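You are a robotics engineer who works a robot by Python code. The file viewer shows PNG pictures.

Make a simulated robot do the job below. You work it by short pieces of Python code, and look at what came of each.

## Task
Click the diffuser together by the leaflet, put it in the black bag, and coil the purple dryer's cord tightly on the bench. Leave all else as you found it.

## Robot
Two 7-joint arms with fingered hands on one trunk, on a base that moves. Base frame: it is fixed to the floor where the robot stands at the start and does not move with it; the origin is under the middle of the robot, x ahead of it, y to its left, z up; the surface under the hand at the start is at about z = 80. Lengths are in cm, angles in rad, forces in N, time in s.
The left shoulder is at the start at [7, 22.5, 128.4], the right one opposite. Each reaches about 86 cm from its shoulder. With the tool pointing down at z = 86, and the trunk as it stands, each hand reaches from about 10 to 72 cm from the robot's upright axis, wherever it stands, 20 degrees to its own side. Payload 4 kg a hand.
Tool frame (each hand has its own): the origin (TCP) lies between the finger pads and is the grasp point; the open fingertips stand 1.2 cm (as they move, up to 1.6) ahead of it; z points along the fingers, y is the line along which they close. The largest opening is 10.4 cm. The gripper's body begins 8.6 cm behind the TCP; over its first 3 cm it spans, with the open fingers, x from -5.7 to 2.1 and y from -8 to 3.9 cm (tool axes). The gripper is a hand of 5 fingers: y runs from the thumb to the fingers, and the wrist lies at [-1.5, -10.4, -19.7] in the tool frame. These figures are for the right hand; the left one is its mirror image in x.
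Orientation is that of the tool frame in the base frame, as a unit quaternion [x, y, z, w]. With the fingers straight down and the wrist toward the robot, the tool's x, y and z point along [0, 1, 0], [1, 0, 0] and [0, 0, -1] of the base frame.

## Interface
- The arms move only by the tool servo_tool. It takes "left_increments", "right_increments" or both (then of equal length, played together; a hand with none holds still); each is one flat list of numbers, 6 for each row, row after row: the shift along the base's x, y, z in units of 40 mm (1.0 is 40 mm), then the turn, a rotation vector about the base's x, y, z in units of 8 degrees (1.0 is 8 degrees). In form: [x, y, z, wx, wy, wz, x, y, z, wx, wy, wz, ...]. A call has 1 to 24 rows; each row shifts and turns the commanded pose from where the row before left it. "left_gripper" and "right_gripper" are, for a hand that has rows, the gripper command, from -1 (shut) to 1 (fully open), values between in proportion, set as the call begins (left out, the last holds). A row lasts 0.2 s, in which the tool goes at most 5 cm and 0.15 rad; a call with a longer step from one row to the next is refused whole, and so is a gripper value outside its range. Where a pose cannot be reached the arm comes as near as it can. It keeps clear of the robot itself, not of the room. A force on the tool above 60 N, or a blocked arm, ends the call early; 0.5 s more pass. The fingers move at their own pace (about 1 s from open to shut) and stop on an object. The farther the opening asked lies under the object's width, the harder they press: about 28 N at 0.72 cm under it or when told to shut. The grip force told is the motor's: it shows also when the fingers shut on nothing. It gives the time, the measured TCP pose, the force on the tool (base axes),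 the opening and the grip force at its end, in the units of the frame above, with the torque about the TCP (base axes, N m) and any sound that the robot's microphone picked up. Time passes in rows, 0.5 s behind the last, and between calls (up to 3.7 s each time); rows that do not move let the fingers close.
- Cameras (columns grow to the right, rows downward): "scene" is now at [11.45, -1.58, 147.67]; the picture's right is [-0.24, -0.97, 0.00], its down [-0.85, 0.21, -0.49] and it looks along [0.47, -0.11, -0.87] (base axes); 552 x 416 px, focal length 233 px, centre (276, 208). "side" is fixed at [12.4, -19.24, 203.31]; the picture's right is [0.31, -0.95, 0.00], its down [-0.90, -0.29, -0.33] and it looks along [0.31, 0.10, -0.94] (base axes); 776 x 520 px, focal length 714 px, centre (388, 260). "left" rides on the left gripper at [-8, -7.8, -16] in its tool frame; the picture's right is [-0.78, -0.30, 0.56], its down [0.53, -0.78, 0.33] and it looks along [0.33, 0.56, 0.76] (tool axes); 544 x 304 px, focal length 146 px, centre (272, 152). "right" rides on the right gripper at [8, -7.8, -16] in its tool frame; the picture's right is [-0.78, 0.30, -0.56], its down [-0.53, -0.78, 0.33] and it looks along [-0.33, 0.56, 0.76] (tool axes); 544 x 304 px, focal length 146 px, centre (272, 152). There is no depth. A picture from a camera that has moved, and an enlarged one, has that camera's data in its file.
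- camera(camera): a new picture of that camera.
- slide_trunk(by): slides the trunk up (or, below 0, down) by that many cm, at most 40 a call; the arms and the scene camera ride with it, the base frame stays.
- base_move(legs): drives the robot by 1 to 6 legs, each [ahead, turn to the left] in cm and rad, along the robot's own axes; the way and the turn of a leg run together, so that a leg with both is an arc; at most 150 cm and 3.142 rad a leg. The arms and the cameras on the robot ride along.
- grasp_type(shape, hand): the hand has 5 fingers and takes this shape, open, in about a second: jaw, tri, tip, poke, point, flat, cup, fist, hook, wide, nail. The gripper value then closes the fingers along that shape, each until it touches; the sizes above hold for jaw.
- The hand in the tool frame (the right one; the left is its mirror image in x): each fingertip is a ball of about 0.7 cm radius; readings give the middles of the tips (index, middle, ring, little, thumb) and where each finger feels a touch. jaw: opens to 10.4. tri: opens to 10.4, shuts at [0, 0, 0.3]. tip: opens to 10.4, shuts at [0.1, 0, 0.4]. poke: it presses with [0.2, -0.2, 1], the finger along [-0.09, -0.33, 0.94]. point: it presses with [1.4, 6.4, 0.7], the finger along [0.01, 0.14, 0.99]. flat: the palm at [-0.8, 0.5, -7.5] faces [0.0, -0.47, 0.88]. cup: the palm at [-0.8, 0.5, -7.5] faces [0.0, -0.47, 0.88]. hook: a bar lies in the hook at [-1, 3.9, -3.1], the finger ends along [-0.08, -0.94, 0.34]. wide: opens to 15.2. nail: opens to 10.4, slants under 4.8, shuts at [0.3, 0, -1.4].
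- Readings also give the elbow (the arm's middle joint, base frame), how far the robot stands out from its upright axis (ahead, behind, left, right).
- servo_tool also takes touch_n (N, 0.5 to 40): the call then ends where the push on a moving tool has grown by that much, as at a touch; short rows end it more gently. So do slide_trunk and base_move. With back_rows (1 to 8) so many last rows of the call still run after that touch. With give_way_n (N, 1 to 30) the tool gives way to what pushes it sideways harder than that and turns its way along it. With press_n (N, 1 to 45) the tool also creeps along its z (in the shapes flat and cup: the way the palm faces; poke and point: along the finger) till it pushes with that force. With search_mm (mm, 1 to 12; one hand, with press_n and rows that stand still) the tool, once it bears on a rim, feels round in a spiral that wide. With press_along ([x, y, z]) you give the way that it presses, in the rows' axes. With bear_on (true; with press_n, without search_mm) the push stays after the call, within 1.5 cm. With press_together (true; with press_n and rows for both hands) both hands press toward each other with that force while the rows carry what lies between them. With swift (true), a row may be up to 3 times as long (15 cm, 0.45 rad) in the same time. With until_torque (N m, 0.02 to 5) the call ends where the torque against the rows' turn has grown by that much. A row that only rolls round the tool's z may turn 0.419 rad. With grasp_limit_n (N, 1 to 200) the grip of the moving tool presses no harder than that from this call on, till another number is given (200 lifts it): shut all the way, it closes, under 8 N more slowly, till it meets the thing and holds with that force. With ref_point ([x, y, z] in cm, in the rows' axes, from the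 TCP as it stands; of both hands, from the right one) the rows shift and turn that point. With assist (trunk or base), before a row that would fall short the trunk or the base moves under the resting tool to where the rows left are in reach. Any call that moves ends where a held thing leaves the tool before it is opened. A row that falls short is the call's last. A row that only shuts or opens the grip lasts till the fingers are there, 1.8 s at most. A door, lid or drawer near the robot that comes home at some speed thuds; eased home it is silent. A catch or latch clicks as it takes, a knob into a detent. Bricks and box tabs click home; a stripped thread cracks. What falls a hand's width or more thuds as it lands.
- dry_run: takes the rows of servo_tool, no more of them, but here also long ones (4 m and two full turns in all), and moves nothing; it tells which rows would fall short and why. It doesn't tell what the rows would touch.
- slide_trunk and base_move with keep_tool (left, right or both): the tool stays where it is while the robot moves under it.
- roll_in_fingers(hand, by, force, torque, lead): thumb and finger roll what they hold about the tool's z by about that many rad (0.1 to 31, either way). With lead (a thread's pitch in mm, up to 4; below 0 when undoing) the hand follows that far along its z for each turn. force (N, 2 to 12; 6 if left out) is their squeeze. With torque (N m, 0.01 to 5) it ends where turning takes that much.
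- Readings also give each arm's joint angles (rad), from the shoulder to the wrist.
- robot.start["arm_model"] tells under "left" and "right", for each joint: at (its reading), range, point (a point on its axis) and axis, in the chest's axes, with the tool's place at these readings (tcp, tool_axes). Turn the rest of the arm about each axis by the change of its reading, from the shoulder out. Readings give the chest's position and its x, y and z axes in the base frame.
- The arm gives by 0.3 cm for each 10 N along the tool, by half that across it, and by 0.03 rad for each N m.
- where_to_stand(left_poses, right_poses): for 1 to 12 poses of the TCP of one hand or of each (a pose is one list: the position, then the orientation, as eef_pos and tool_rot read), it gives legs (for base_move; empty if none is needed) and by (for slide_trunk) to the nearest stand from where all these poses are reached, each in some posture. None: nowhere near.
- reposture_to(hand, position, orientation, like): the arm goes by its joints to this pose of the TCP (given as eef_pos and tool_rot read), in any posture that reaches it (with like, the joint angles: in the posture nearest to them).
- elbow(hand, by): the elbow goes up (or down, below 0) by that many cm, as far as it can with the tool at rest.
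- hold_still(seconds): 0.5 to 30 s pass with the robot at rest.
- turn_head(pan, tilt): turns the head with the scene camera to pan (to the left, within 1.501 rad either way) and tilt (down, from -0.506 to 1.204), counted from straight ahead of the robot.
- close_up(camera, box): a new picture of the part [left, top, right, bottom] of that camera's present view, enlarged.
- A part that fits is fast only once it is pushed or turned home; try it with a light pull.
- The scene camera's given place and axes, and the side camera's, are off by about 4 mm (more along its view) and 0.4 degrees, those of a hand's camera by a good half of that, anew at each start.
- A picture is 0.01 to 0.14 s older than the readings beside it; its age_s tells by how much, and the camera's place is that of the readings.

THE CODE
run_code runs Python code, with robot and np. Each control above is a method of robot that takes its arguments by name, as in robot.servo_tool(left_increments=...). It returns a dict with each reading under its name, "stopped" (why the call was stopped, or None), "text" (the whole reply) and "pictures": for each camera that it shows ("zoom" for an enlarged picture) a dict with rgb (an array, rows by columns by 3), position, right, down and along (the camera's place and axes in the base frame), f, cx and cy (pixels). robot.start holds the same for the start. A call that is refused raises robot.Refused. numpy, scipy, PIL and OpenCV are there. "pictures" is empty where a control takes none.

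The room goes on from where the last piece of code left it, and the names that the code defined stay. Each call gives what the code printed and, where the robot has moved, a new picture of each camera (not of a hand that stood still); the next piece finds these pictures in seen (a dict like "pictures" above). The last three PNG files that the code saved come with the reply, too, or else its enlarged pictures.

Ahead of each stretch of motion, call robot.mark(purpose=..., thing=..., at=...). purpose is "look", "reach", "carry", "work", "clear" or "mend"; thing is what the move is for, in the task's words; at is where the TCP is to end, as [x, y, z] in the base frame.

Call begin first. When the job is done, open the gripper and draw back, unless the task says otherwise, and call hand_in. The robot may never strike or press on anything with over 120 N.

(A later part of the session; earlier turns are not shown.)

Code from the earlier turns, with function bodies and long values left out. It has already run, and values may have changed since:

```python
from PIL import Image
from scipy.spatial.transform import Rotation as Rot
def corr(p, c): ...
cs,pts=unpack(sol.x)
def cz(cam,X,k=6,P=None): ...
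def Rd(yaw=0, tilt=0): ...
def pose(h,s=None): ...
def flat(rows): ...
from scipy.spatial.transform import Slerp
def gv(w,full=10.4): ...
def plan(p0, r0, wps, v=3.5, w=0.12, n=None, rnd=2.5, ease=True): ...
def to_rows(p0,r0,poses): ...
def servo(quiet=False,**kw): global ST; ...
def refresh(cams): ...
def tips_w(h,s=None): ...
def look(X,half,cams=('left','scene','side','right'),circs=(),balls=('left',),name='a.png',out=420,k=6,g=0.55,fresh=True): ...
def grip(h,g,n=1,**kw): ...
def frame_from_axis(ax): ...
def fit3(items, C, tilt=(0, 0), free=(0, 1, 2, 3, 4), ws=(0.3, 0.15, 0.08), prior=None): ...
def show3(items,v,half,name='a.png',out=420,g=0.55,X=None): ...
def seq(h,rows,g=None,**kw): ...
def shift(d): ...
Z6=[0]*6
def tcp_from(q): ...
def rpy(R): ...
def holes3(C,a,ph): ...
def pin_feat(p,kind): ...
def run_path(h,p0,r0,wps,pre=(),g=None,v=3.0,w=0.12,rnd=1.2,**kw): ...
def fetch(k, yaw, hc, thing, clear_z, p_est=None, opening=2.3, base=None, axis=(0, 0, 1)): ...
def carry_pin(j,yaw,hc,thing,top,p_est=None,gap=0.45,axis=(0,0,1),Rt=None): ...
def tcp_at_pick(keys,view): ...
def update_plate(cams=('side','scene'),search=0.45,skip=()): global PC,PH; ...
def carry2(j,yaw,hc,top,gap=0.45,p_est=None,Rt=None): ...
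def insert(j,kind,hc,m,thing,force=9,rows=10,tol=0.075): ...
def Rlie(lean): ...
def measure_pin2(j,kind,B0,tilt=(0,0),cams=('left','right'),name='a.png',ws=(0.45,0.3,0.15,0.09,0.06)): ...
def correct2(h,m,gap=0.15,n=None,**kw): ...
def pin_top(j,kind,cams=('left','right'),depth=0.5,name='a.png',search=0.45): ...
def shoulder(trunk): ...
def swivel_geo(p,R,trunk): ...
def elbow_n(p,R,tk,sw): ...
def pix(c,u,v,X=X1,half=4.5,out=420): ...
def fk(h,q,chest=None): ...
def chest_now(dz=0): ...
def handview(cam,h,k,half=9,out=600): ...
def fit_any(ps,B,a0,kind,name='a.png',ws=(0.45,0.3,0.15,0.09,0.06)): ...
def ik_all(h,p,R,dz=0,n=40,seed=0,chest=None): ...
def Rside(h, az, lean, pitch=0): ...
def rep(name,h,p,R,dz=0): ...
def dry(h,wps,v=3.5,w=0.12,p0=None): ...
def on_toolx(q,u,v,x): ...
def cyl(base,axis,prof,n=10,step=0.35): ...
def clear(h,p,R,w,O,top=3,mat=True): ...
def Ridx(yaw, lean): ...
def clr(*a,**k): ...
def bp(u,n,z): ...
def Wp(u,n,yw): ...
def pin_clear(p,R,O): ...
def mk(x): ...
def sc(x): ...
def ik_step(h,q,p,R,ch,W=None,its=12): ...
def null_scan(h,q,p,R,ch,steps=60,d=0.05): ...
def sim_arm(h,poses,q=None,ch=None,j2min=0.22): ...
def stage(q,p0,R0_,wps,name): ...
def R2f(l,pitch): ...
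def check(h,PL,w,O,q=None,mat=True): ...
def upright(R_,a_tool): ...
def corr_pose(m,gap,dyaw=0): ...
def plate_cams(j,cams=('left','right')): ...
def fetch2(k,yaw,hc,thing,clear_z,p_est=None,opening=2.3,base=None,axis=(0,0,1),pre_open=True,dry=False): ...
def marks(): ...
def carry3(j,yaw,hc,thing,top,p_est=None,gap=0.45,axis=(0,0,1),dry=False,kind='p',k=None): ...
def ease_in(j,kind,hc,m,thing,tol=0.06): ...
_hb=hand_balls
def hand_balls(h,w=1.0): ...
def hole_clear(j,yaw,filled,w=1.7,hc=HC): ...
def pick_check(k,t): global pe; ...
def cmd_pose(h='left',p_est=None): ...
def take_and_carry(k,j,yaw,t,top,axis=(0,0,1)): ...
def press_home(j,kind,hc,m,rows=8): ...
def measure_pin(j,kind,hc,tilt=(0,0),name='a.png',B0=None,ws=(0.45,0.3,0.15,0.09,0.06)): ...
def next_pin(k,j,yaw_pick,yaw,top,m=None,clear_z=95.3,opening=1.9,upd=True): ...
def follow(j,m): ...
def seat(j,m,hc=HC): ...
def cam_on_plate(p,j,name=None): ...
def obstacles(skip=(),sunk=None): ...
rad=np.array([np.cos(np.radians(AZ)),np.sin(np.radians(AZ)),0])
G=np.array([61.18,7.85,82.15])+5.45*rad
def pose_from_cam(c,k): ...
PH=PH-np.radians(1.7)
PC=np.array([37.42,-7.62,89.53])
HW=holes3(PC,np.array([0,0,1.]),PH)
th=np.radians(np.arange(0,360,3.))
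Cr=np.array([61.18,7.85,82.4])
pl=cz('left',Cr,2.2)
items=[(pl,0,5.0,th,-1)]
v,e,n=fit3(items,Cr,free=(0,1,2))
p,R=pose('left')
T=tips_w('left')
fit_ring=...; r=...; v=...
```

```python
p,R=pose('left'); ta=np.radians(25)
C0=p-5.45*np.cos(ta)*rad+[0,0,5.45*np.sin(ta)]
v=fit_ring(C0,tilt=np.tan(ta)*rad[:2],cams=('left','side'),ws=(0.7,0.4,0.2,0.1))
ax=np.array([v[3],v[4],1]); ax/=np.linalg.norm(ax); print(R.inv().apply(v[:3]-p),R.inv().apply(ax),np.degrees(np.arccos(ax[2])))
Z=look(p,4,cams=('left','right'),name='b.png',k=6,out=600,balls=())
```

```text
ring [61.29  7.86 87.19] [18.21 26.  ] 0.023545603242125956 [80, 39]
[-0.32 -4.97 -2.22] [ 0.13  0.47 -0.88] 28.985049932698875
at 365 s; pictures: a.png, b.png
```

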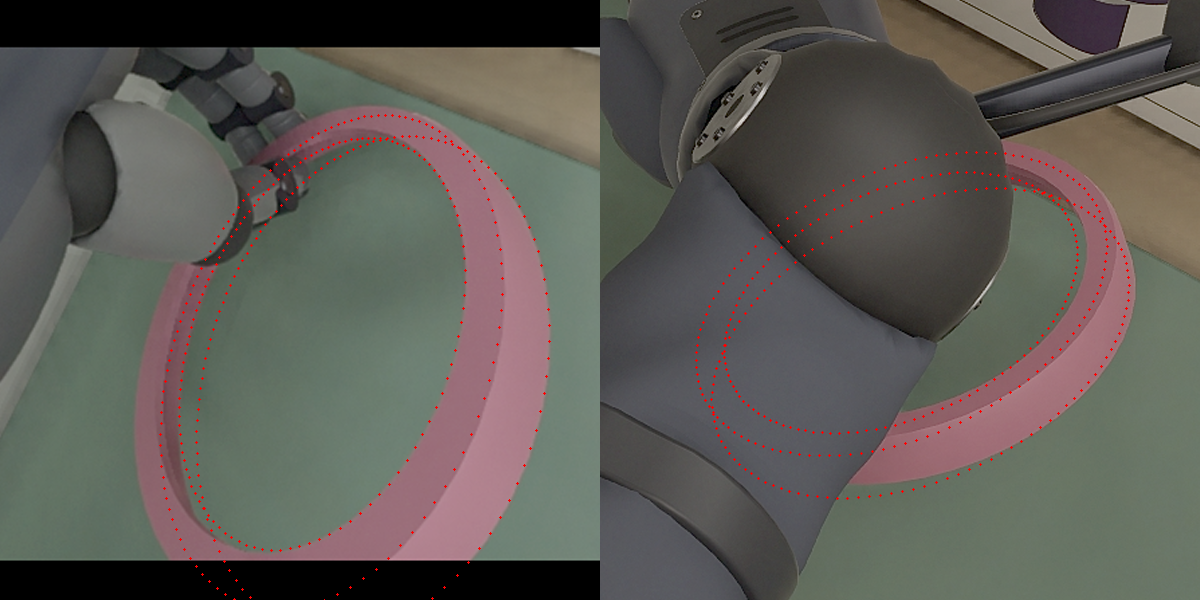

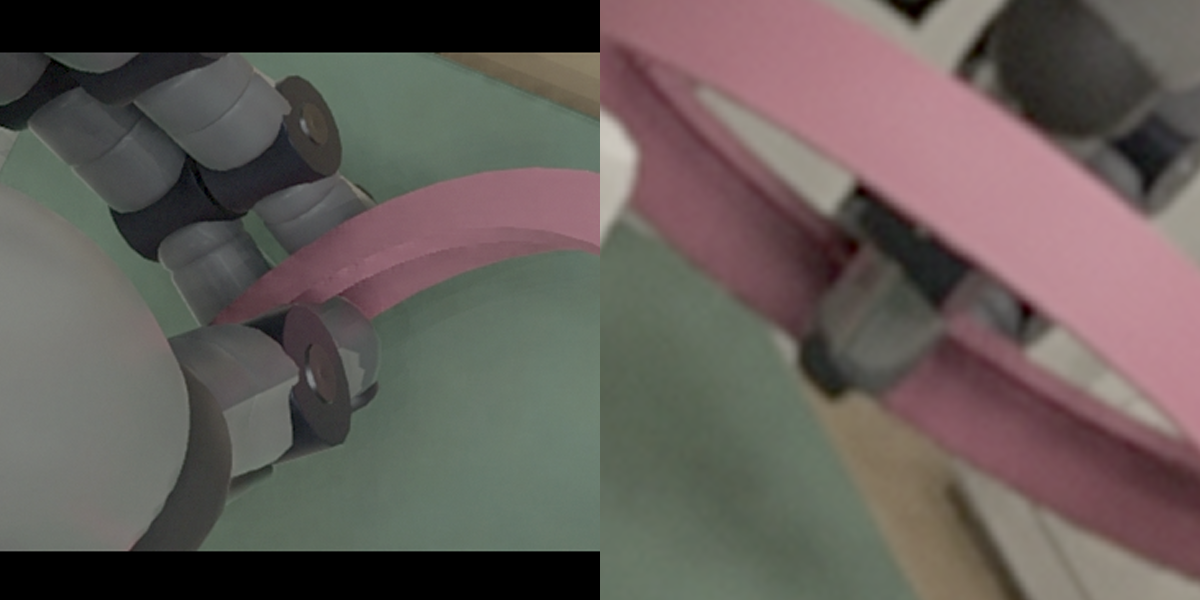

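```python
def fit_ring2(ps,C0,a0,ws=(0.4,0.2,0.1,0.07),name='a.png',half=8,extra=None):
    # ring outline: top inner edge, top outer edge, bottom outer edge
    v=np.array([*C0,a0[0]/a0[2],a0[1]/a0[2]]); items=[]
    for p_ in ps:
        a=np.array(a0); e1,e2,_=frame_from_axis(a); w=p_['position']-C0; ph=np.arctan2(w@e2,w@e1)
        near=ph+np.radians(np.arange(-60,61,3.)); far_=ph+np.pi+np.radians(np.arange(-70,71,3.))
        items+=[(p_,0,RI,near,0),(p_,0,RO,far_,0),(p_,-RH,RB,near,0),(p_,0,RO,near,0)]
    v,e,n=fit3(items,C0,v[3:],ws=ws); show3(items,v,half,name=name,out=600)
    a=np.array([v[3],v[4],1]); a/=np.linalg.norm(a); print('ring',v[:3],np.degrees(v[3:]),round(e,3),n); return v[:3],a
RI,RO,RB,RH=5.0,5.82,5.97,1.45
Cw,aw=fit_ring2([cz('left',v[:3],2.0)],v[:3],ax)
Ct=R.inv().apply(Cw-p); at_=R.inv().apply(aw); print(Ct,at_)
def hand_tri(w):
    B=hand_balls('left',w); keep=~((B[:,0]>0.5)&(B[:,0]<1.2)&(B[:,2]>-7))&~((B[:,1]>0.3)&(B[:,0]<0.1)&(B[:,2]>-7)); I=_hb('left',w); I=I[(I[:,1]>0.3)&(I[:,0]<0.1)&(I[:,2]>-7)]
    return np.vstack([B[keep],I*[0,1,1,1]+[-0.85,0,0,0],I*[0,1,1,1]+[0.9,0,0,0]])
_hb2=hand_balls; HB={'left':None}
def clear_B(B,p,R,O,top=3):
    C=R.apply(B[:,:3])+p; out=[]
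    for k,v_ in O.items():
        d=np.linalg.norm(C[:,None]-v_[None],axis=2)-B[:,3:4]; i=np.unravel_index(d.argmin(),d.shape)[0]; out.append((round(float(d.min()),2),k,B[i,:3].round(1).tolist()))
    return sorted(out)[:top]
O=obstacles(skip=('ring',))
def ring_pose(az,h,dip=0):
    R_=upright(Rd(0),at_); c=R_.apply(-Ct); yaw0=np.degrees(np.arctan2(c[1],c[0])); R_=Rot.from_euler('z',az-yaw0,degrees=True)*R_
    R_=Rot.from_rotvec(np.radians(dip)*np.array([np.sin(np.radians(az)),-np.cos(np.radians(az)),0]))*R_
    return PC+[0,0,h]-R_.apply(Ct),R_
for az in(39,-6):
    for h in(1.3,1.6,1.9):
        t_,R_=ring_pose(az,h); print(az,h,rpy(R_),clear_B(hand_tri(0.2),t_,R_,O),clear_B(hand_tri(1.5),t_,R_,O,1))
```

```text
ring [61.28  7.89 87.2 ] [18.99 25.1 ] 0.016 [40, 16, 29, 26]
[-0.29 -4.97 -2.23] [ 0.11  0.47 -0.88]
39 1.3 [  6.98 -27.85  33.06] [(0.05, 'bowl', [-0.2, -1.1, 0.9]), (0.25, 'g1', [0.0, -1.2, -0.5]), (0.34, 'g0', [0.0, -1.6, -1.4])] [(0.09, 'bowl', [-0.2, -1.8, 0.9])]
39 1.6 [  6.98 -27.85  33.06] [(0.27, 'g1', [0.0, -1.2, -0.5]), (0.33, 'bowl', [-0.2, -1.1, 0.9]), (0.36, 'g0', [0.0, -1.6, -1.4])] [(0.19, 'g1', [0.0, -1.8, -0.5])]
39 1.9 [  6.98 -27.85  33.06] [(0.3, 'g1', [0.0, -1.2, -0.5]), (0.38, 'g0', [0.0, -1.6, -1.4]), (0.62, 'bowl', [-0.2, -1.1, 0.9])] [(0.21, 'g1', [0.0, -1.8, -0.5])]
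-6 1.3 [  6.98 -27.85 -11.94] [(-0.19, 'g8', [-0.1, -2.1, -2.8]), (0.05, 'bowl', [-0.2, -1.1, 0.9]), (0.26, 'g0', [0.0, -1.6, -1.4])] [(-0.61, 'g8', [-0.1, -2.3, -2.1])]
-6 1.6 [  6.98 -27.85 -11.94] [(0.04, 'g8', [-0.1, -1.9, -2.1]), (0.28, 'g0', [0.0, -1.6, -1.4]), (0.33, 'bowl', [-0.2, -1.1, 0.9])] [(-0.42, 'g8', [-0.1, -2.3, -2.1])]
-6 1.9 [  6.98 -27.85 -11.94] [(0.26, 'g8', [-0.1, -1.9, -2.1]), (0.3, 'g0', [0.0, -1.6, -1.4]), (0.39, 'g7', [0.0, -1.6, -1.4])] [(-0.15, 'g8', [-0.1, -2.3, -2.1])]
at 365 s; pictures: a.png
```

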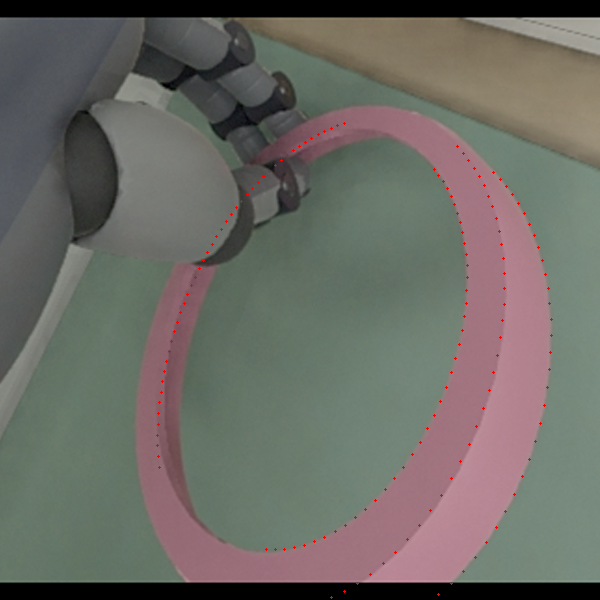

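```python
def pinkim(p_):
    q=dict(p_); fp=pin_feat(p_,'p'); q['rgb']=np.repeat(np.clip(fp*250+60,0,255)[...,None],3,2).astype(np.float32); return q
def fit_ring2(ps,C0,a0,ws=(1.0,0.6,0.3,0.15,0.08),name='a.png',half=8,free=(0,1,2,3,4),spans=None):
    v=np.array([*C0,a0[0]/a0[2],a0[1]/a0[2]]); items=[]; vis=[]
    for p_ in ps:
        q=pinkim(p_); a=np.array(a0); e1,e2,_=frame_from_axis(a); w=p_['position']-C0; ph=np.arctan2(w@e2,w@e1)
        near=ph+np.radians(np.arange(-60,61,3.)); far_=ph+np.pi+np.radians(np.arange(-90,91,3.))
        it=[(0,RI,near,-1),(0,RO,far_,1),(-RH,RB,near,1)]
        items+=[(q,*i) for i in it]; vis+=[(p_,*i) for i in it+[(0,RI,far_,0),(-RH,5.57,far_[10:-10],0)]]
    v,e,n=fit3(items,C0,v[3:],ws=ws,free=free); show3(vis,v,half,name=name,out=600)
    a=np.array([v[3],v[4],1]); a/=np.linalg.norm(a); print('ring',v[:3],np.degrees(v[3:]),round(e,3),n); return v[:3],a
Cw,aw=fit_ring2([cz('left',v[:3],2.0),cz('side',v[:3],6),cz('right',v[:3],6)][:2],v[:3]+[0,0,0.2],R.apply([0,0.5,-0.866]))
Ct=R.inv().apply(Cw-p); at_=R.inv().apply(aw); print(Ct,at_)
```

```text
ring [61.4   7.9  87.89] [17.71 19.93] 0.025 [31, 35, 23, 19, 14, 23]
[-0.36 -4.86 -2.92] [ 0.06  0.42 -0.91]
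at 365 s; pictures: a.png
```

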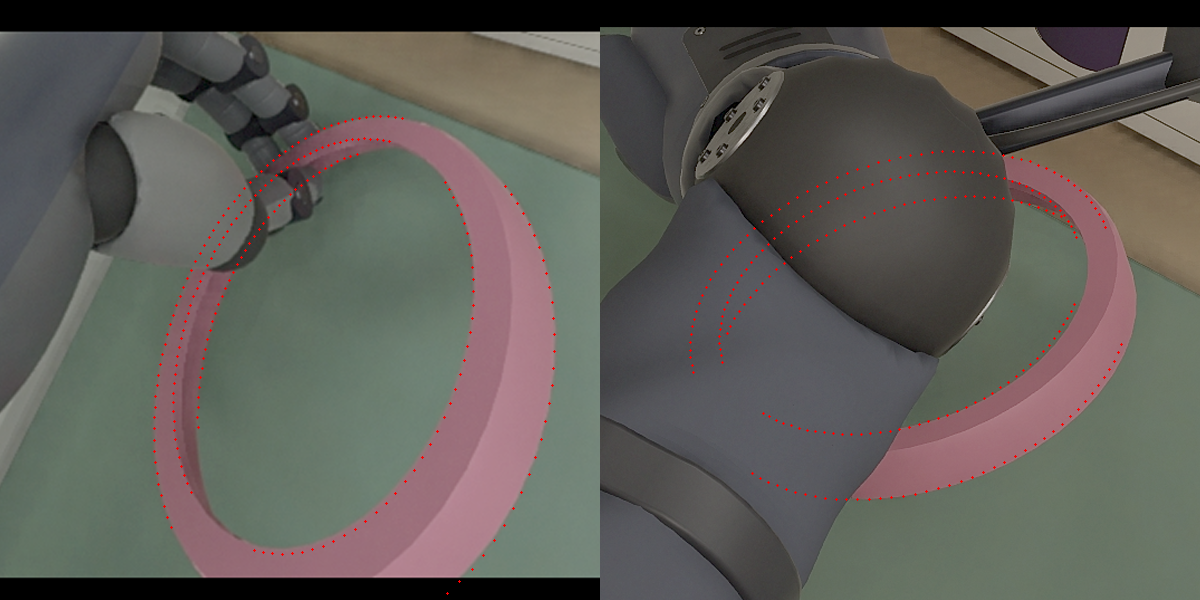

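```python
RINGP=np.array([[r_*np.cos(a),r_*np.sin(a),z] for a in np.radians(np.arange(0,360,4)) for r_,z in((5.0,0),(5.0,-0.3),(5.57,-1.45),(5.97,-1.45),(5.82,0))])
def ring_pts(p_,R_):
    e1,e2,a=frame_from_axis(R_.apply(at_)); return p_+R_.apply(Ct)+RINGP@np.array([e1,e2,a])
def ring_clear(p_,R_,O):
    Q=ring_pts(p_,R_); return min((round(float(np.linalg.norm(Q[:,None]-v_[None],axis=2).min()),2),k) for k,v_ in O.items() if np.linalg.norm(v_.mean(0)-Q.mean(0))<14 or k=='leaflet')
for h,dip in((1.7,6),(1.5,8),(2.2,0),(3.2,4)):
    t_,R_=ring_pose(39,h,dip); print(h,dip,clear_B(hand_tri(0.2),t_,R_,O),clear_B(hand_tri(1.8),t_,R_,O,2),ring_clear(t_,R_,O),R_.apply(at_))
p,R=pose('left'); t1,R1=ring_pose(39,6.2,3); sl=Slerp([0,1],Rot.concatenate([R,R1]))
wl=[(p+[-3.5,-2,7],sl(0.3)),(t1+[6,4,1.2],sl(0.9)),(t1+[1.5,1,0.8],R1),(t1,R1)]
PL=plan(p,R,wl,3,0.1,None,2); print(len(PL),min(ring_clear(a,b,O) for a,b in PL),min(clear_B(hand_tri(0.2),a,b,O,1) for a,b in PL),sim_arm('left',PL)[1].max(0))
pr_,Rr=pose('right'); wr=[(pr_+[0,-8,0],Rr)]
a_=to_rows(p,R,PL); b_=to_rows(pr_,Rr,plan(pr_,Rr,wr,2,0.1)); b_+=[Z6]*(len(a_)-len(b_))
print(robot.dry_run(left_increments=flat(a_),right_increments=flat(b_))['text'])
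```

```text
1.7 6 [(0.1, 'bowl', [-0.2, -1.1, 0.9]), (0.19, 'g1', [0.0, -1.6, -1.4]), (0.36, 'g0', [0.0, -1.6, -1.4])] [(-0.01, 'bowl', [-0.2, -1.9, 0.9]), (0.12, 'g1', [0.0, -1.9, -0.5])] (0.04, 'bowl') [-0.08 -0.07  0.99]
1.5 8 [(0.06, 'bowl', [-0.2, -1.1, 0.9]), (0.17, 'g1', [0.0, -1.6, -1.4]), (0.27, 'g8', [-0.2, -2.4, -3.5])] [(-0.04, 'bowl', [-0.2, -1.9, 0.9]), (0.1, 'g8', [-0.2, -2.9, -3.5])] (0.11, 'bowl') [-0.11 -0.09  0.99]
2.2 0 [(0.03, 'bowl', [-0.2, -1.1, 0.9]), (0.19, 'g1', [0.0, -1.6, -1.4]), (0.38, 'g0', [0.0, -1.6, -1.4])] [(0.05, 'bowl', [-0.2, -1.9, 0.9]), (0.15, 'g1', [0.0, -1.9, -0.5])] (0.38, 'g1') [-0. -0.  1.]
3.2 4 [(0.27, 'g1', [0.0, -1.6, -1.4]), (0.46, 'g0', [0.0, -1.6, -1.4]), (1.33, 'bowl', [-0.2, -1.1, 0.9])] [(0.22, 'g1', [0.0, -1.9, -0.5]), (0.52, 'g0', [0.0, -1.9, -0.5])] (0.41, 'g4') [-0.05 -0.04  1.  ]
13 (1.16, 'g4') [(1.57, 'g0', [-0.2, -1.1, 0.9])] [ 21.66  16.45 108.17   0.  ]
every row is in reach
left fingertips at the last pose, as now bent (base frame): [[42.9, -4.4, 95.3], [41.8, -3.0, 95.4], [37.7, -4.5, 101.1], [36.7, -3.7, 101.6], [41.3, -4.5, 94.9]]
right fingertips at the last pose, as now bent (base frame): [[35.6, -30.9, 97.7], [33.8, -35.7, 99.9], [34.9, -37.3, 100.2], [35.6, -38.3, 100.7], [34.4, -33.2, 95.4]]
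at 365 s; pictures: scene, side
```

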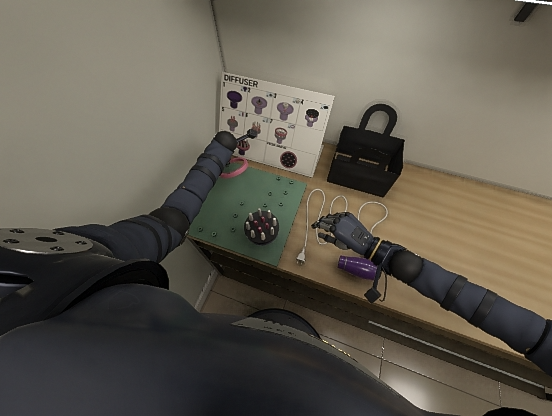

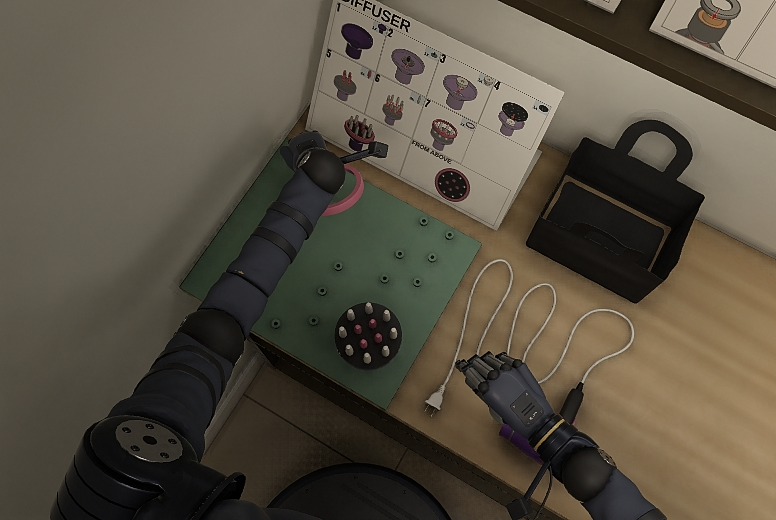

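```python
r=servo(left_increments=flat(a_),right_increments=flat(b_))
def measure_ring(C0,a0,ws=(0.6,0.3,0.15,0.08),name='a.png'):
    refresh(['left','right'])
    pw=cz('left',PC+[0,0,2],2.0); pw2=cz('right',PC+[0,0,2.5],4.5); ims=[]
    xl,n1,n2=cam_on_plate(pw,-1,name=ims); xr,m1,m2=cam_on_plate(pw2,-1,name=ims); Image.fromarray(np.hstack(ims)).save('b.png')
    pl=corr(pw,xl); pr2=corr(pw2,xr); pc_,Rc_=tcp_from(pl)
    C,a=fit_ring2([pl,pr2],C0,a0,ws=ws,name=name)
    print('cams',xl[:3],np.degrees(xl[3:]).round(1),n1,n2,xr[:3],np.degrees(xr[3:]).round(1),m1,m2,'\n ring-plate',C-PC,'tilt',np.degrees(a[:2]),'in tool',Rc_.inv().apply(C-pc_),Rc_.inv().apply(a))
    return dict(C=C,a=a,tcp=pc_,R=Rc_)
p,R=pose('left'); mr=measure_ring(p+R.apply(Ct),R.apply(at_))
```

```text
left t 368.0 pos [41.72 -4.22 95.41] rpy [  4.29 -27.73  33.17] F [0.3, -0.2, 0.3] M [0.03, 0.0, -0.02] w 0.03 grip 8.8 elbow(un) [  5.27  11.5  103.01]
right t 368.0 pos [ 34.92 -32.16  96.85] rpy [ -0.21 -44.79  60.39] F [-0.1, 0.7, -0.3] M [-0.01, -0.02, 0.0] w 2.18 grip 0.0 elbow(un) [ 20.2  -65.5  120.09]
   >> left_touch: [[-0.83, 0.24, 0.13], [0.78, 0.15, 0.18], -, -, [0.07, -0.38, 0.09]] | left joints allow a turn about the tool's z of: [5.934, -0.873] | right joints allow a turn about the tool's z of: [1.92, -4.014] | stops so far: 1
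Traceback (most recent call last):
  File "code169", line 10, in <module>
    p,R=pose('left'); mr=measure_ring(p+R.apply(Ct),R.apply(at_))
                         ~~~~~~~~~~~~^^^^^^^^^^^^^^^^^^^^^^^^^^^^
  File "code169", line 5, in measure_ring
    xl,n1,n2=cam_on_plate(pw,-1,name=ims); xr,m1,m2=cam_on_plate(pw2,-1,name=ims); Image.fromarray(np.hstack(ims)).save('b.png')
             ~~~~~~~~~~~~^^^^^^^^^^^^^^^^
  File "code156", line 9, in cam_on_plate
    if name is not None: cam_on_plate1(p,j,x0=best[0],ws=(0.08,),name=name)
                         ~~~~~~~~~~~~~^^^^^^^^^^^^^^^^^^^^^^^^^^^^^^^^^^^^^
KeyError: 'g-1'
at 368 s; pictures: scene, right, left, side, 1548_zoom.png, 1549_zoom.png
```

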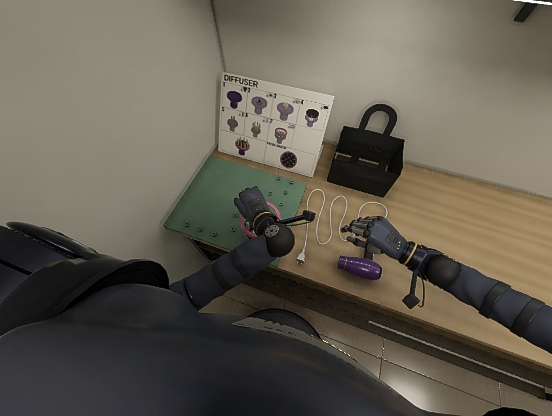

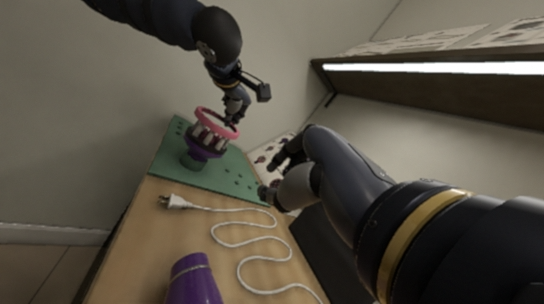

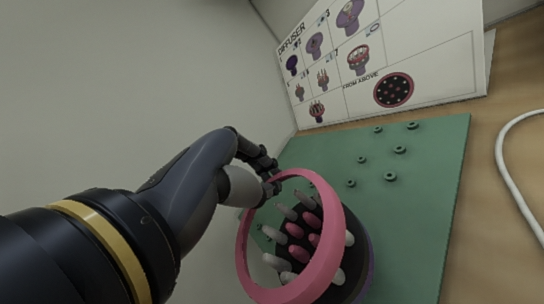

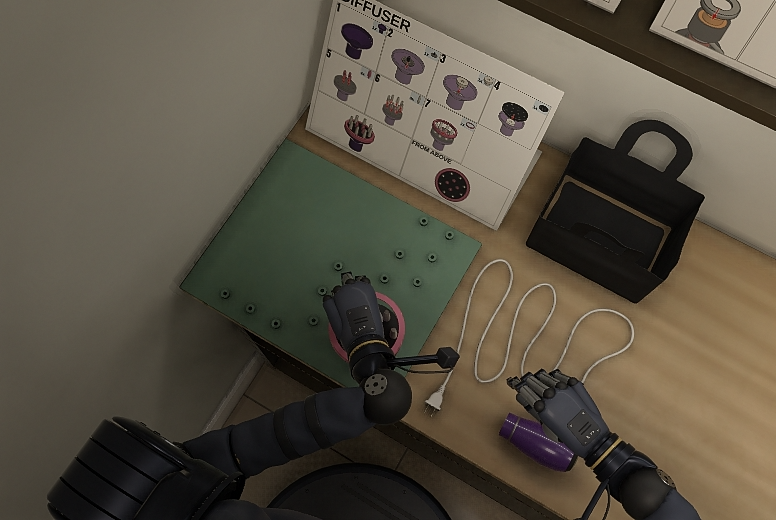

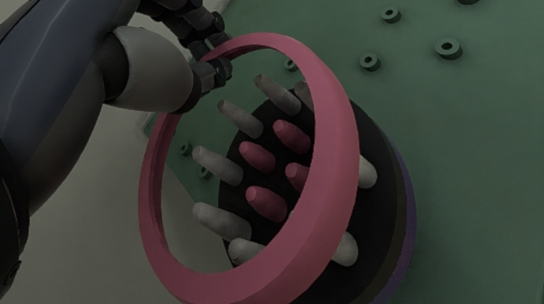

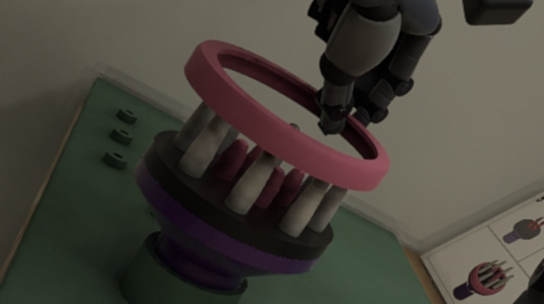

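```python
pts['g-1']=PC.copy()
p,R=pose('left'); mr=measure_ring(p+R.apply(Ct),R.apply(at_))
```

```text
ring [37.19 -7.72 95.46] [-2.7  -2.42] 0.023 [39, 38, 18, 23, 35, 27]
cams [ 0.37  0.22 -0.11] [ 0.2 -0.5  0.5] 312 543 [-0.09  0.03  0.02] [ 0.1 -0.   0.2] 212 354 
 ring-plate [-0.23 -0.1   5.93] tilt [-2.7  -2.41] in tool [-0.22 -4.89 -2.84] [ 0.07  0.41 -0.91]
at 368 s; pictures: b.png, a.png
```

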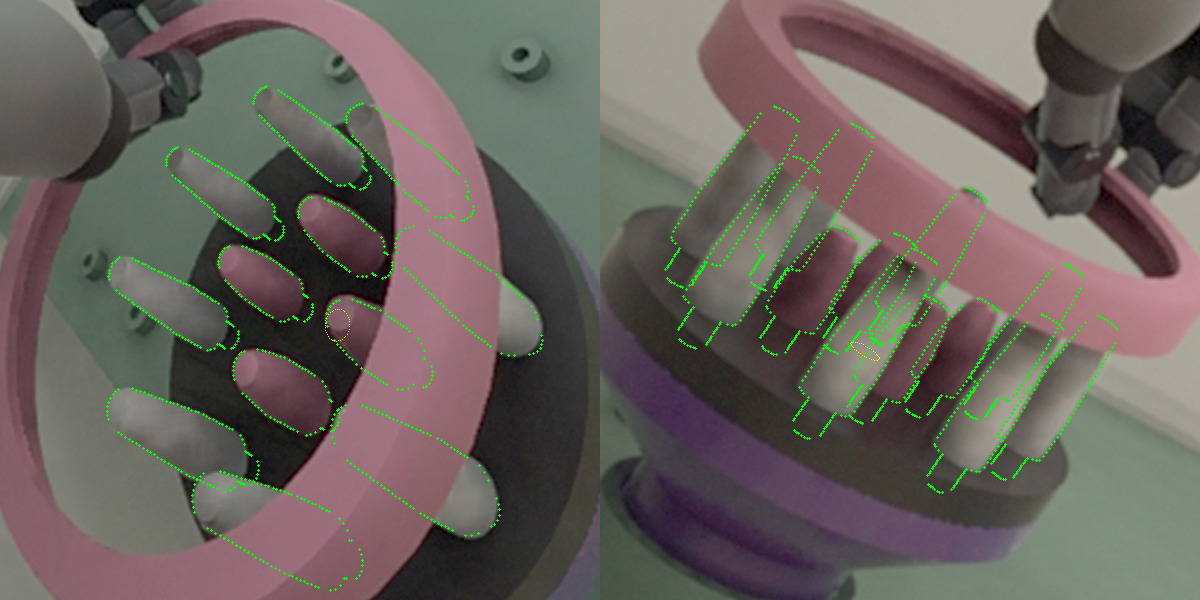

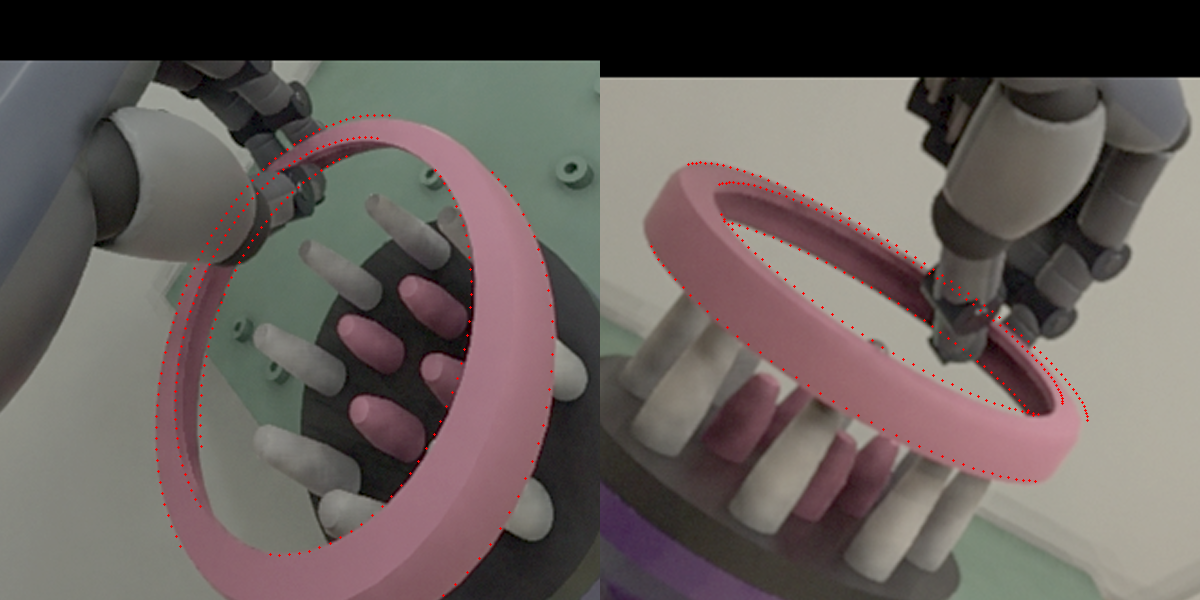

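```python
def rot_about_ring(mr,a_new,C_new):
    a=mr['a']; c=np.cross(a,a_new); s=np.linalg.norm(c); D=Rot.from_rotvec(c/max(s,1e-9)*np.arcsin(s))
    return C_new+D.apply(mr['tcp']-mr['C'])-mr['tcp'],D
azr=np.radians(39); rd=np.array([np.cos(azr),np.sin(azr),0])
def a_dip(d): return np.array([0,0,np.cos(np.radians(d))])-rd*np.sin(np.radians(d))
d,D=rot_about_ring(mr,a_dip(6),PC+[-0.08,-0.05,2.75]); print(d,np.degrees(D.as_rotvec()))
w=D.as_rotvec()/np.radians(8)
rows=[list(np.array([d[0]*f1,d[1]*f1,d[2]*f2])/4)+list(w*f1) for f1,f2 in((0.5,0.12),(0.5,0.22),(0,0.26),(0,0.22),(0,0.12),(0,0.06))]
r=seq('left',rows,touch_n=3)
mr=measure_ring(PC+[0,0,2.75],a_dip(6),ws=(0.4,0.2,0.1,0.07))
```

```text
[ 0.16  0.05 -2.95] [ 1.36 -1.96 -0.02]
left t 369.7 pos [41.92 -4.22 92.42] rpy [  4.55 -29.65  33.12] F [-0.1, 0.4, -0.3] M [0.06, 0.01, 0.03] w 0.03 grip 9.0 elbow(un) [  5.11  11.58 103.05]
   >> left_touch: [[-0.87, 0.29, 0.13], [0.8, 0.06, 0.2], -, -, [0.09, -0.25, 0.1]] | left joints allow a turn about the tool's z of: [5.934, -0.873] | stops so far: 1
ring [37.44 -7.52 92.09] [-5.83 -5.64] 0.019 [34, 37, 15, 21, 31, 25]
cams [ 0.07  0.18 -0.03] [ 0.5 -0.   0.1] 342 625 [-0.22  0.31  0.03] [0.2 0.1 0.9] 159 341 
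 ring-plate [0.02 0.1  2.56] tilt [-5.78 -5.59] in tool [-0.12 -4.96 -2.6 ] [ 0.05  0.38 -0.93]
at 370 s; pictures: scene, left, side, b.png, a.png
```

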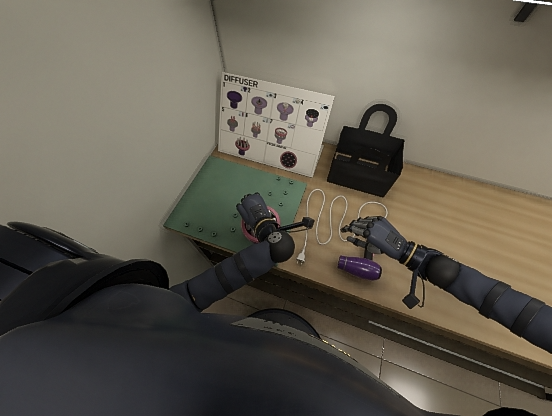

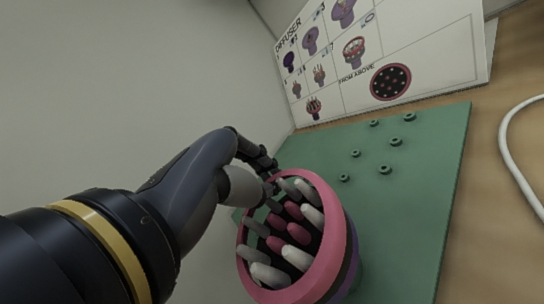

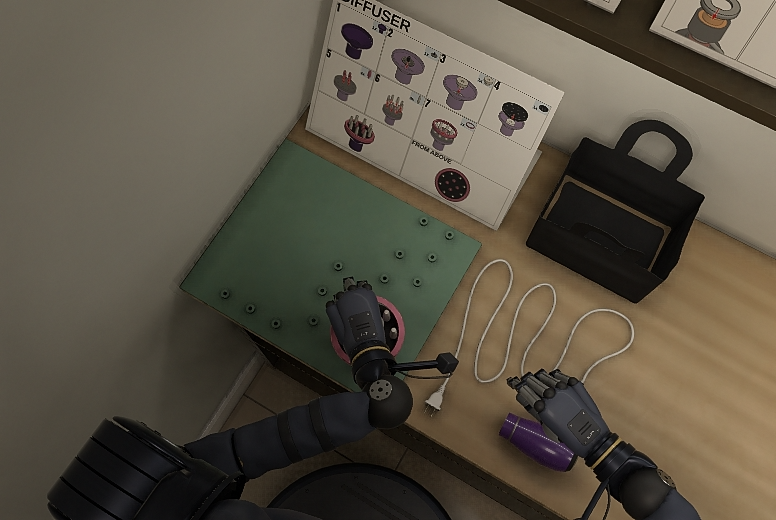

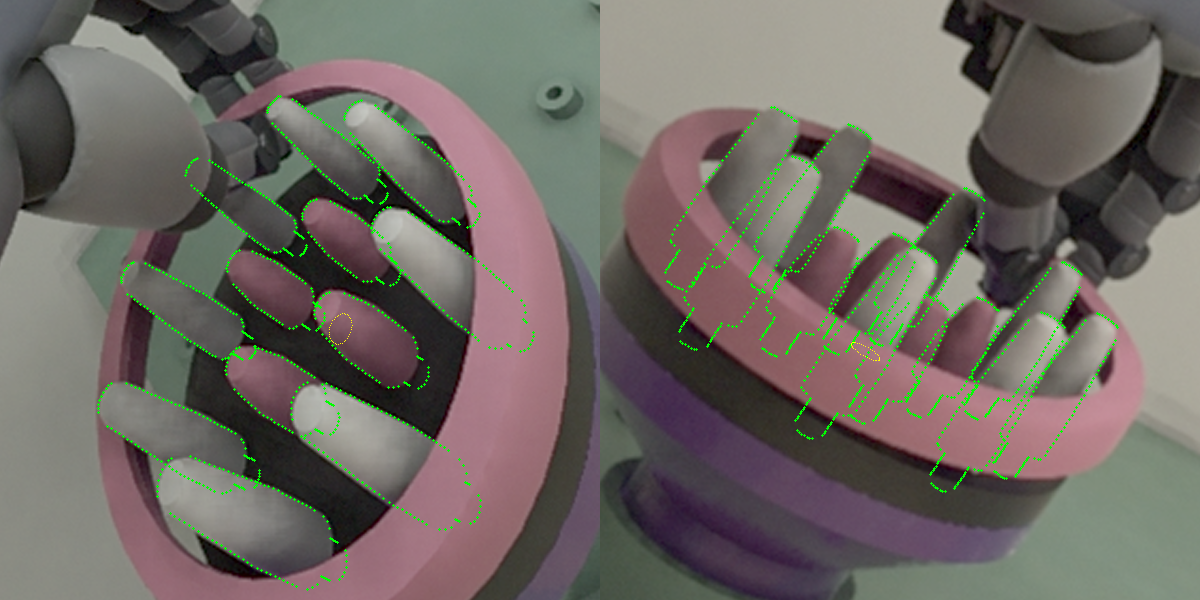

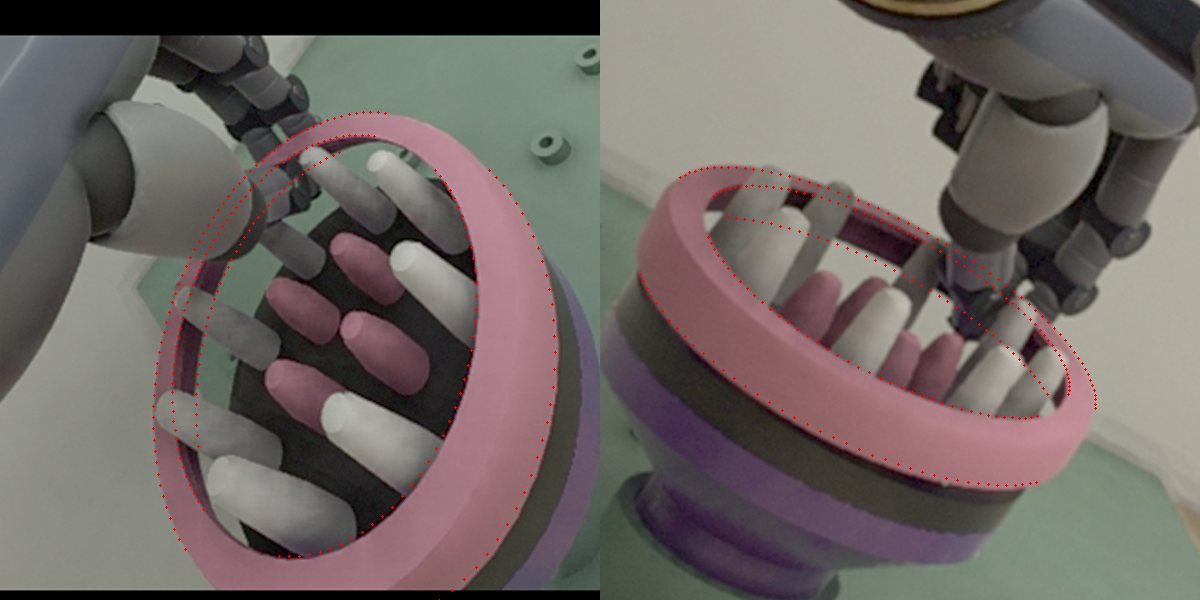

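```python
pp=np.array([-rd[1],rd[0],0]); e=mr['C']-PC
d=-rd*(e@rd+0.27)-pp*(e@pp); d[2]=0; print(d)
robot.mark(purpose='work',thing='pink ring',at=list(map(float,mr['tcp']+d-[0,0,1.1])))
r=seq('left',[shift(d*0.6),shift(d*0.4+[0,0,-0.1])]+[shift([0,0,-0.2])]*5,touch_n=2.5)
mr=measure_ring(PC+[-0.2,-0.15,1.7],a_dip(7),ws=(0.4,0.2,0.1,0.07))
```

```text
[-0.23 -0.27  0.  ]
left t 371.4 pos [41.69 -4.48 91.29] rpy [  4.25 -30.08  33.13] F [0.8, 0.2, 0.4] M [0.0, 0.03, 0.01] w 0.03 grip 8.9 elbow(un) [  4.55  11.38 102.95]
   >> left_touch: [[-0.86, 0.2, 0.07], [0.77, 0.15, 0.26], -, -, [0.04, -0.24, 0.09]] | left joints allow a turn about the tool's z of: [5.934, -0.873] | stops so far: 1
ring [37.19 -7.75 90.98] [-5.84 -5.36] 0.019 [25, 28, 20, 31, 29, 20]
cams [0.12 0.11 0.05] [ 0.1 -0.   0.5] 347 605 [-0.22  0.22  0.07] [-0. -0.  1.] 245 435 
 ring-plate [-0.23 -0.13  1.45] tilt [-5.79 -5.31] in tool [-0.13 -4.97 -2.6 ] [ 0.05  0.38 -0.92]
at 371 s; pictures: scene, left, side, b.png, a.png
```

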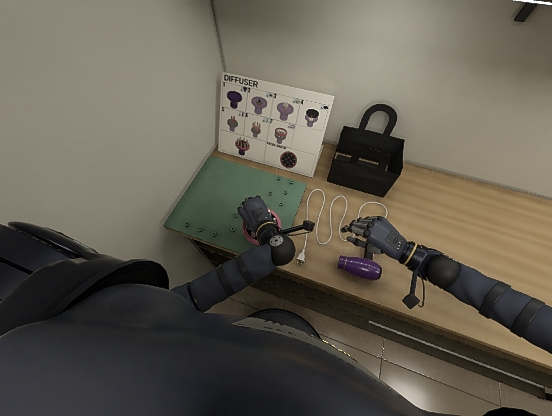

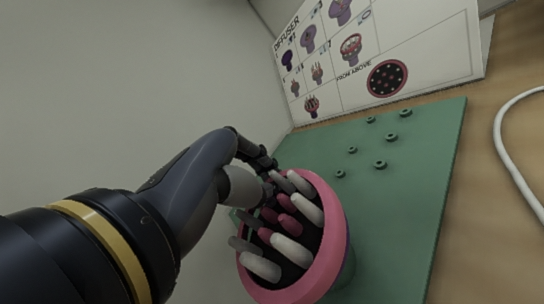

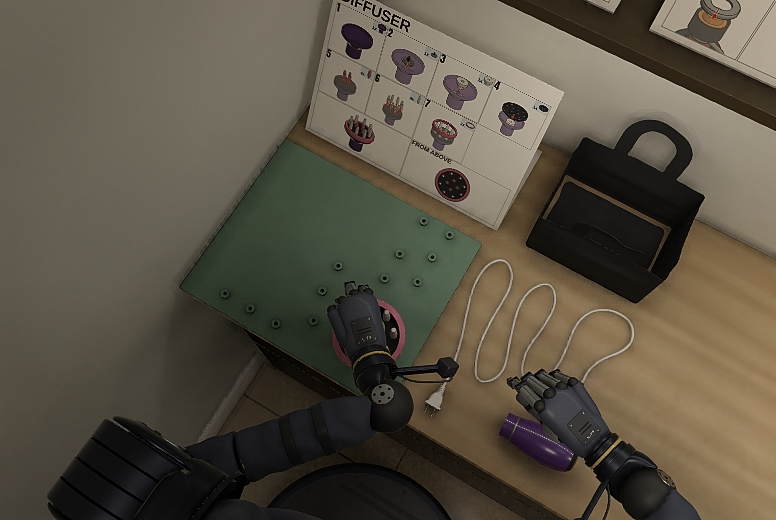

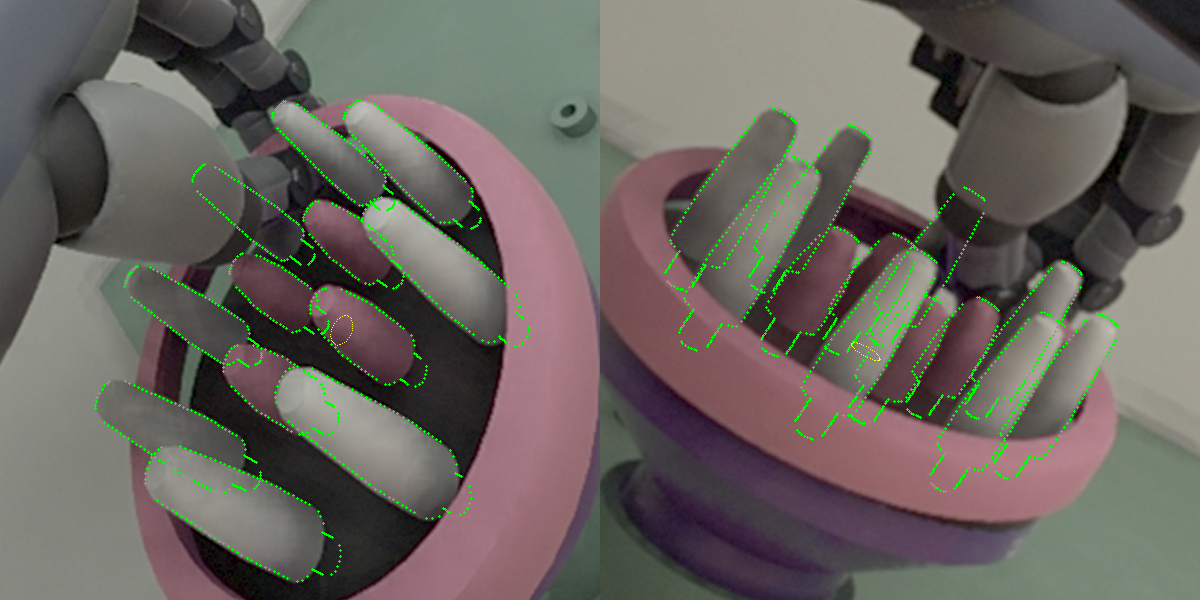

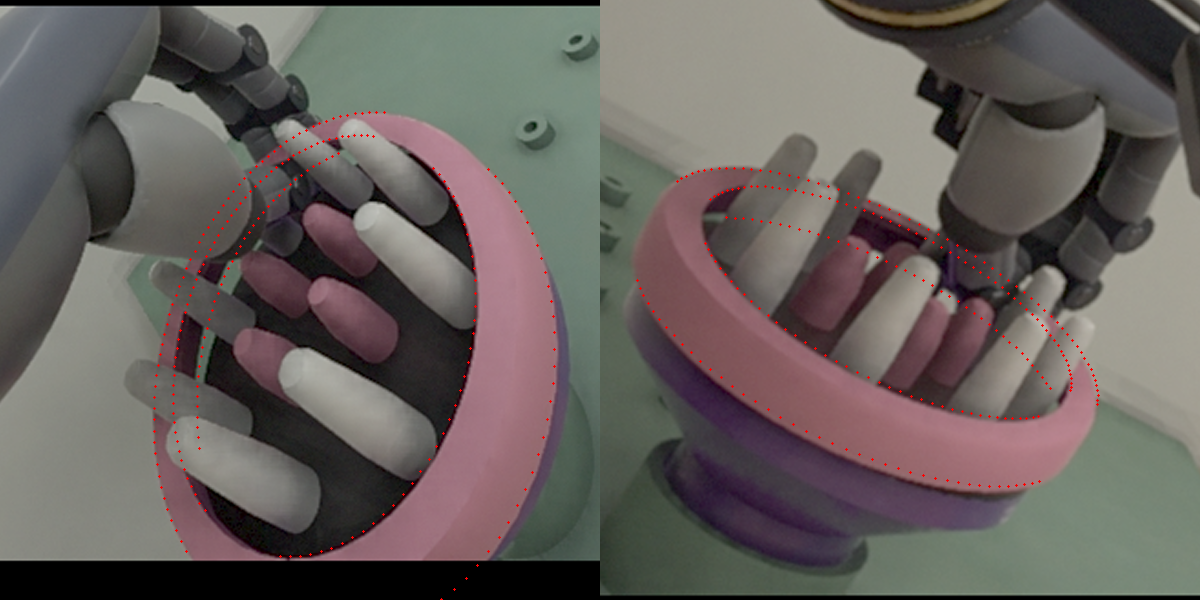

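```python
r=seq('left',[shift(rd*0.1),shift(rd*0.1+[0,0,-0.03])])
r=grip('left',gv(1.6),2)
mr=measure_ring(PC+[0,0,0.8],a_dip(2),ws=(0.6,0.4,0.2,0.1,0.07))
```

```text
left t 371.9 pos [41.9  -4.31 91.18] rpy [  4.25 -30.08  33.13] F [-0.1, 0.1, -0.7] M [0.03, 0.0, 0.01] w 0.03 grip 9.0 elbow(un) [  4.72  11.5  102.98]
   >> left_touch: [[-0.81, 0.2, 0.09], [0.87, 0.16, 0.24], -, -, [0.09, -0.36, 0.11]] | left joints allow a turn about the tool's z of: [5.934, -0.873] | stops so far: 1
left t 373.6 pos [42.   -4.15 91.51] rpy [  4.17 -30.25  33.25] F [1.3, 2.0, 4.1] M [0.01, 0.01, -0.02] w 1.82 grip 0.1 elbow(un) [  4.7   11.04 103.07]
   >> left_mean force: [0.76, 0.75, 2.39] | left_touch: [-, -, -, -, [-0.19, -1.73, 1.1]] | right_mean force: [0.04, 0.04, -0.12] | left joints allow a turn about the tool's z of: [5.934, -0.873] | stops so far: 1
ring [37.25 -7.66 90.54] [-6.16 -3.47] 0.018 [32, 25, 13, 23, 19, 19]
cams [ 0.15  0.3  -0.1 ] [ 0.2 -0.1  0.5] 305 604 [-0.19  0.24 -0.01] [0.  0.  0.9] 229 450 
 ring-plate [-0.17 -0.04  1.01] tilt [-6.11 -3.45] in tool [-0.13 -5.35 -2.2 ] [ 0.08  0.39 -0.92]
at 374 s; pictures: scene, left, side, b.png, a.png
```

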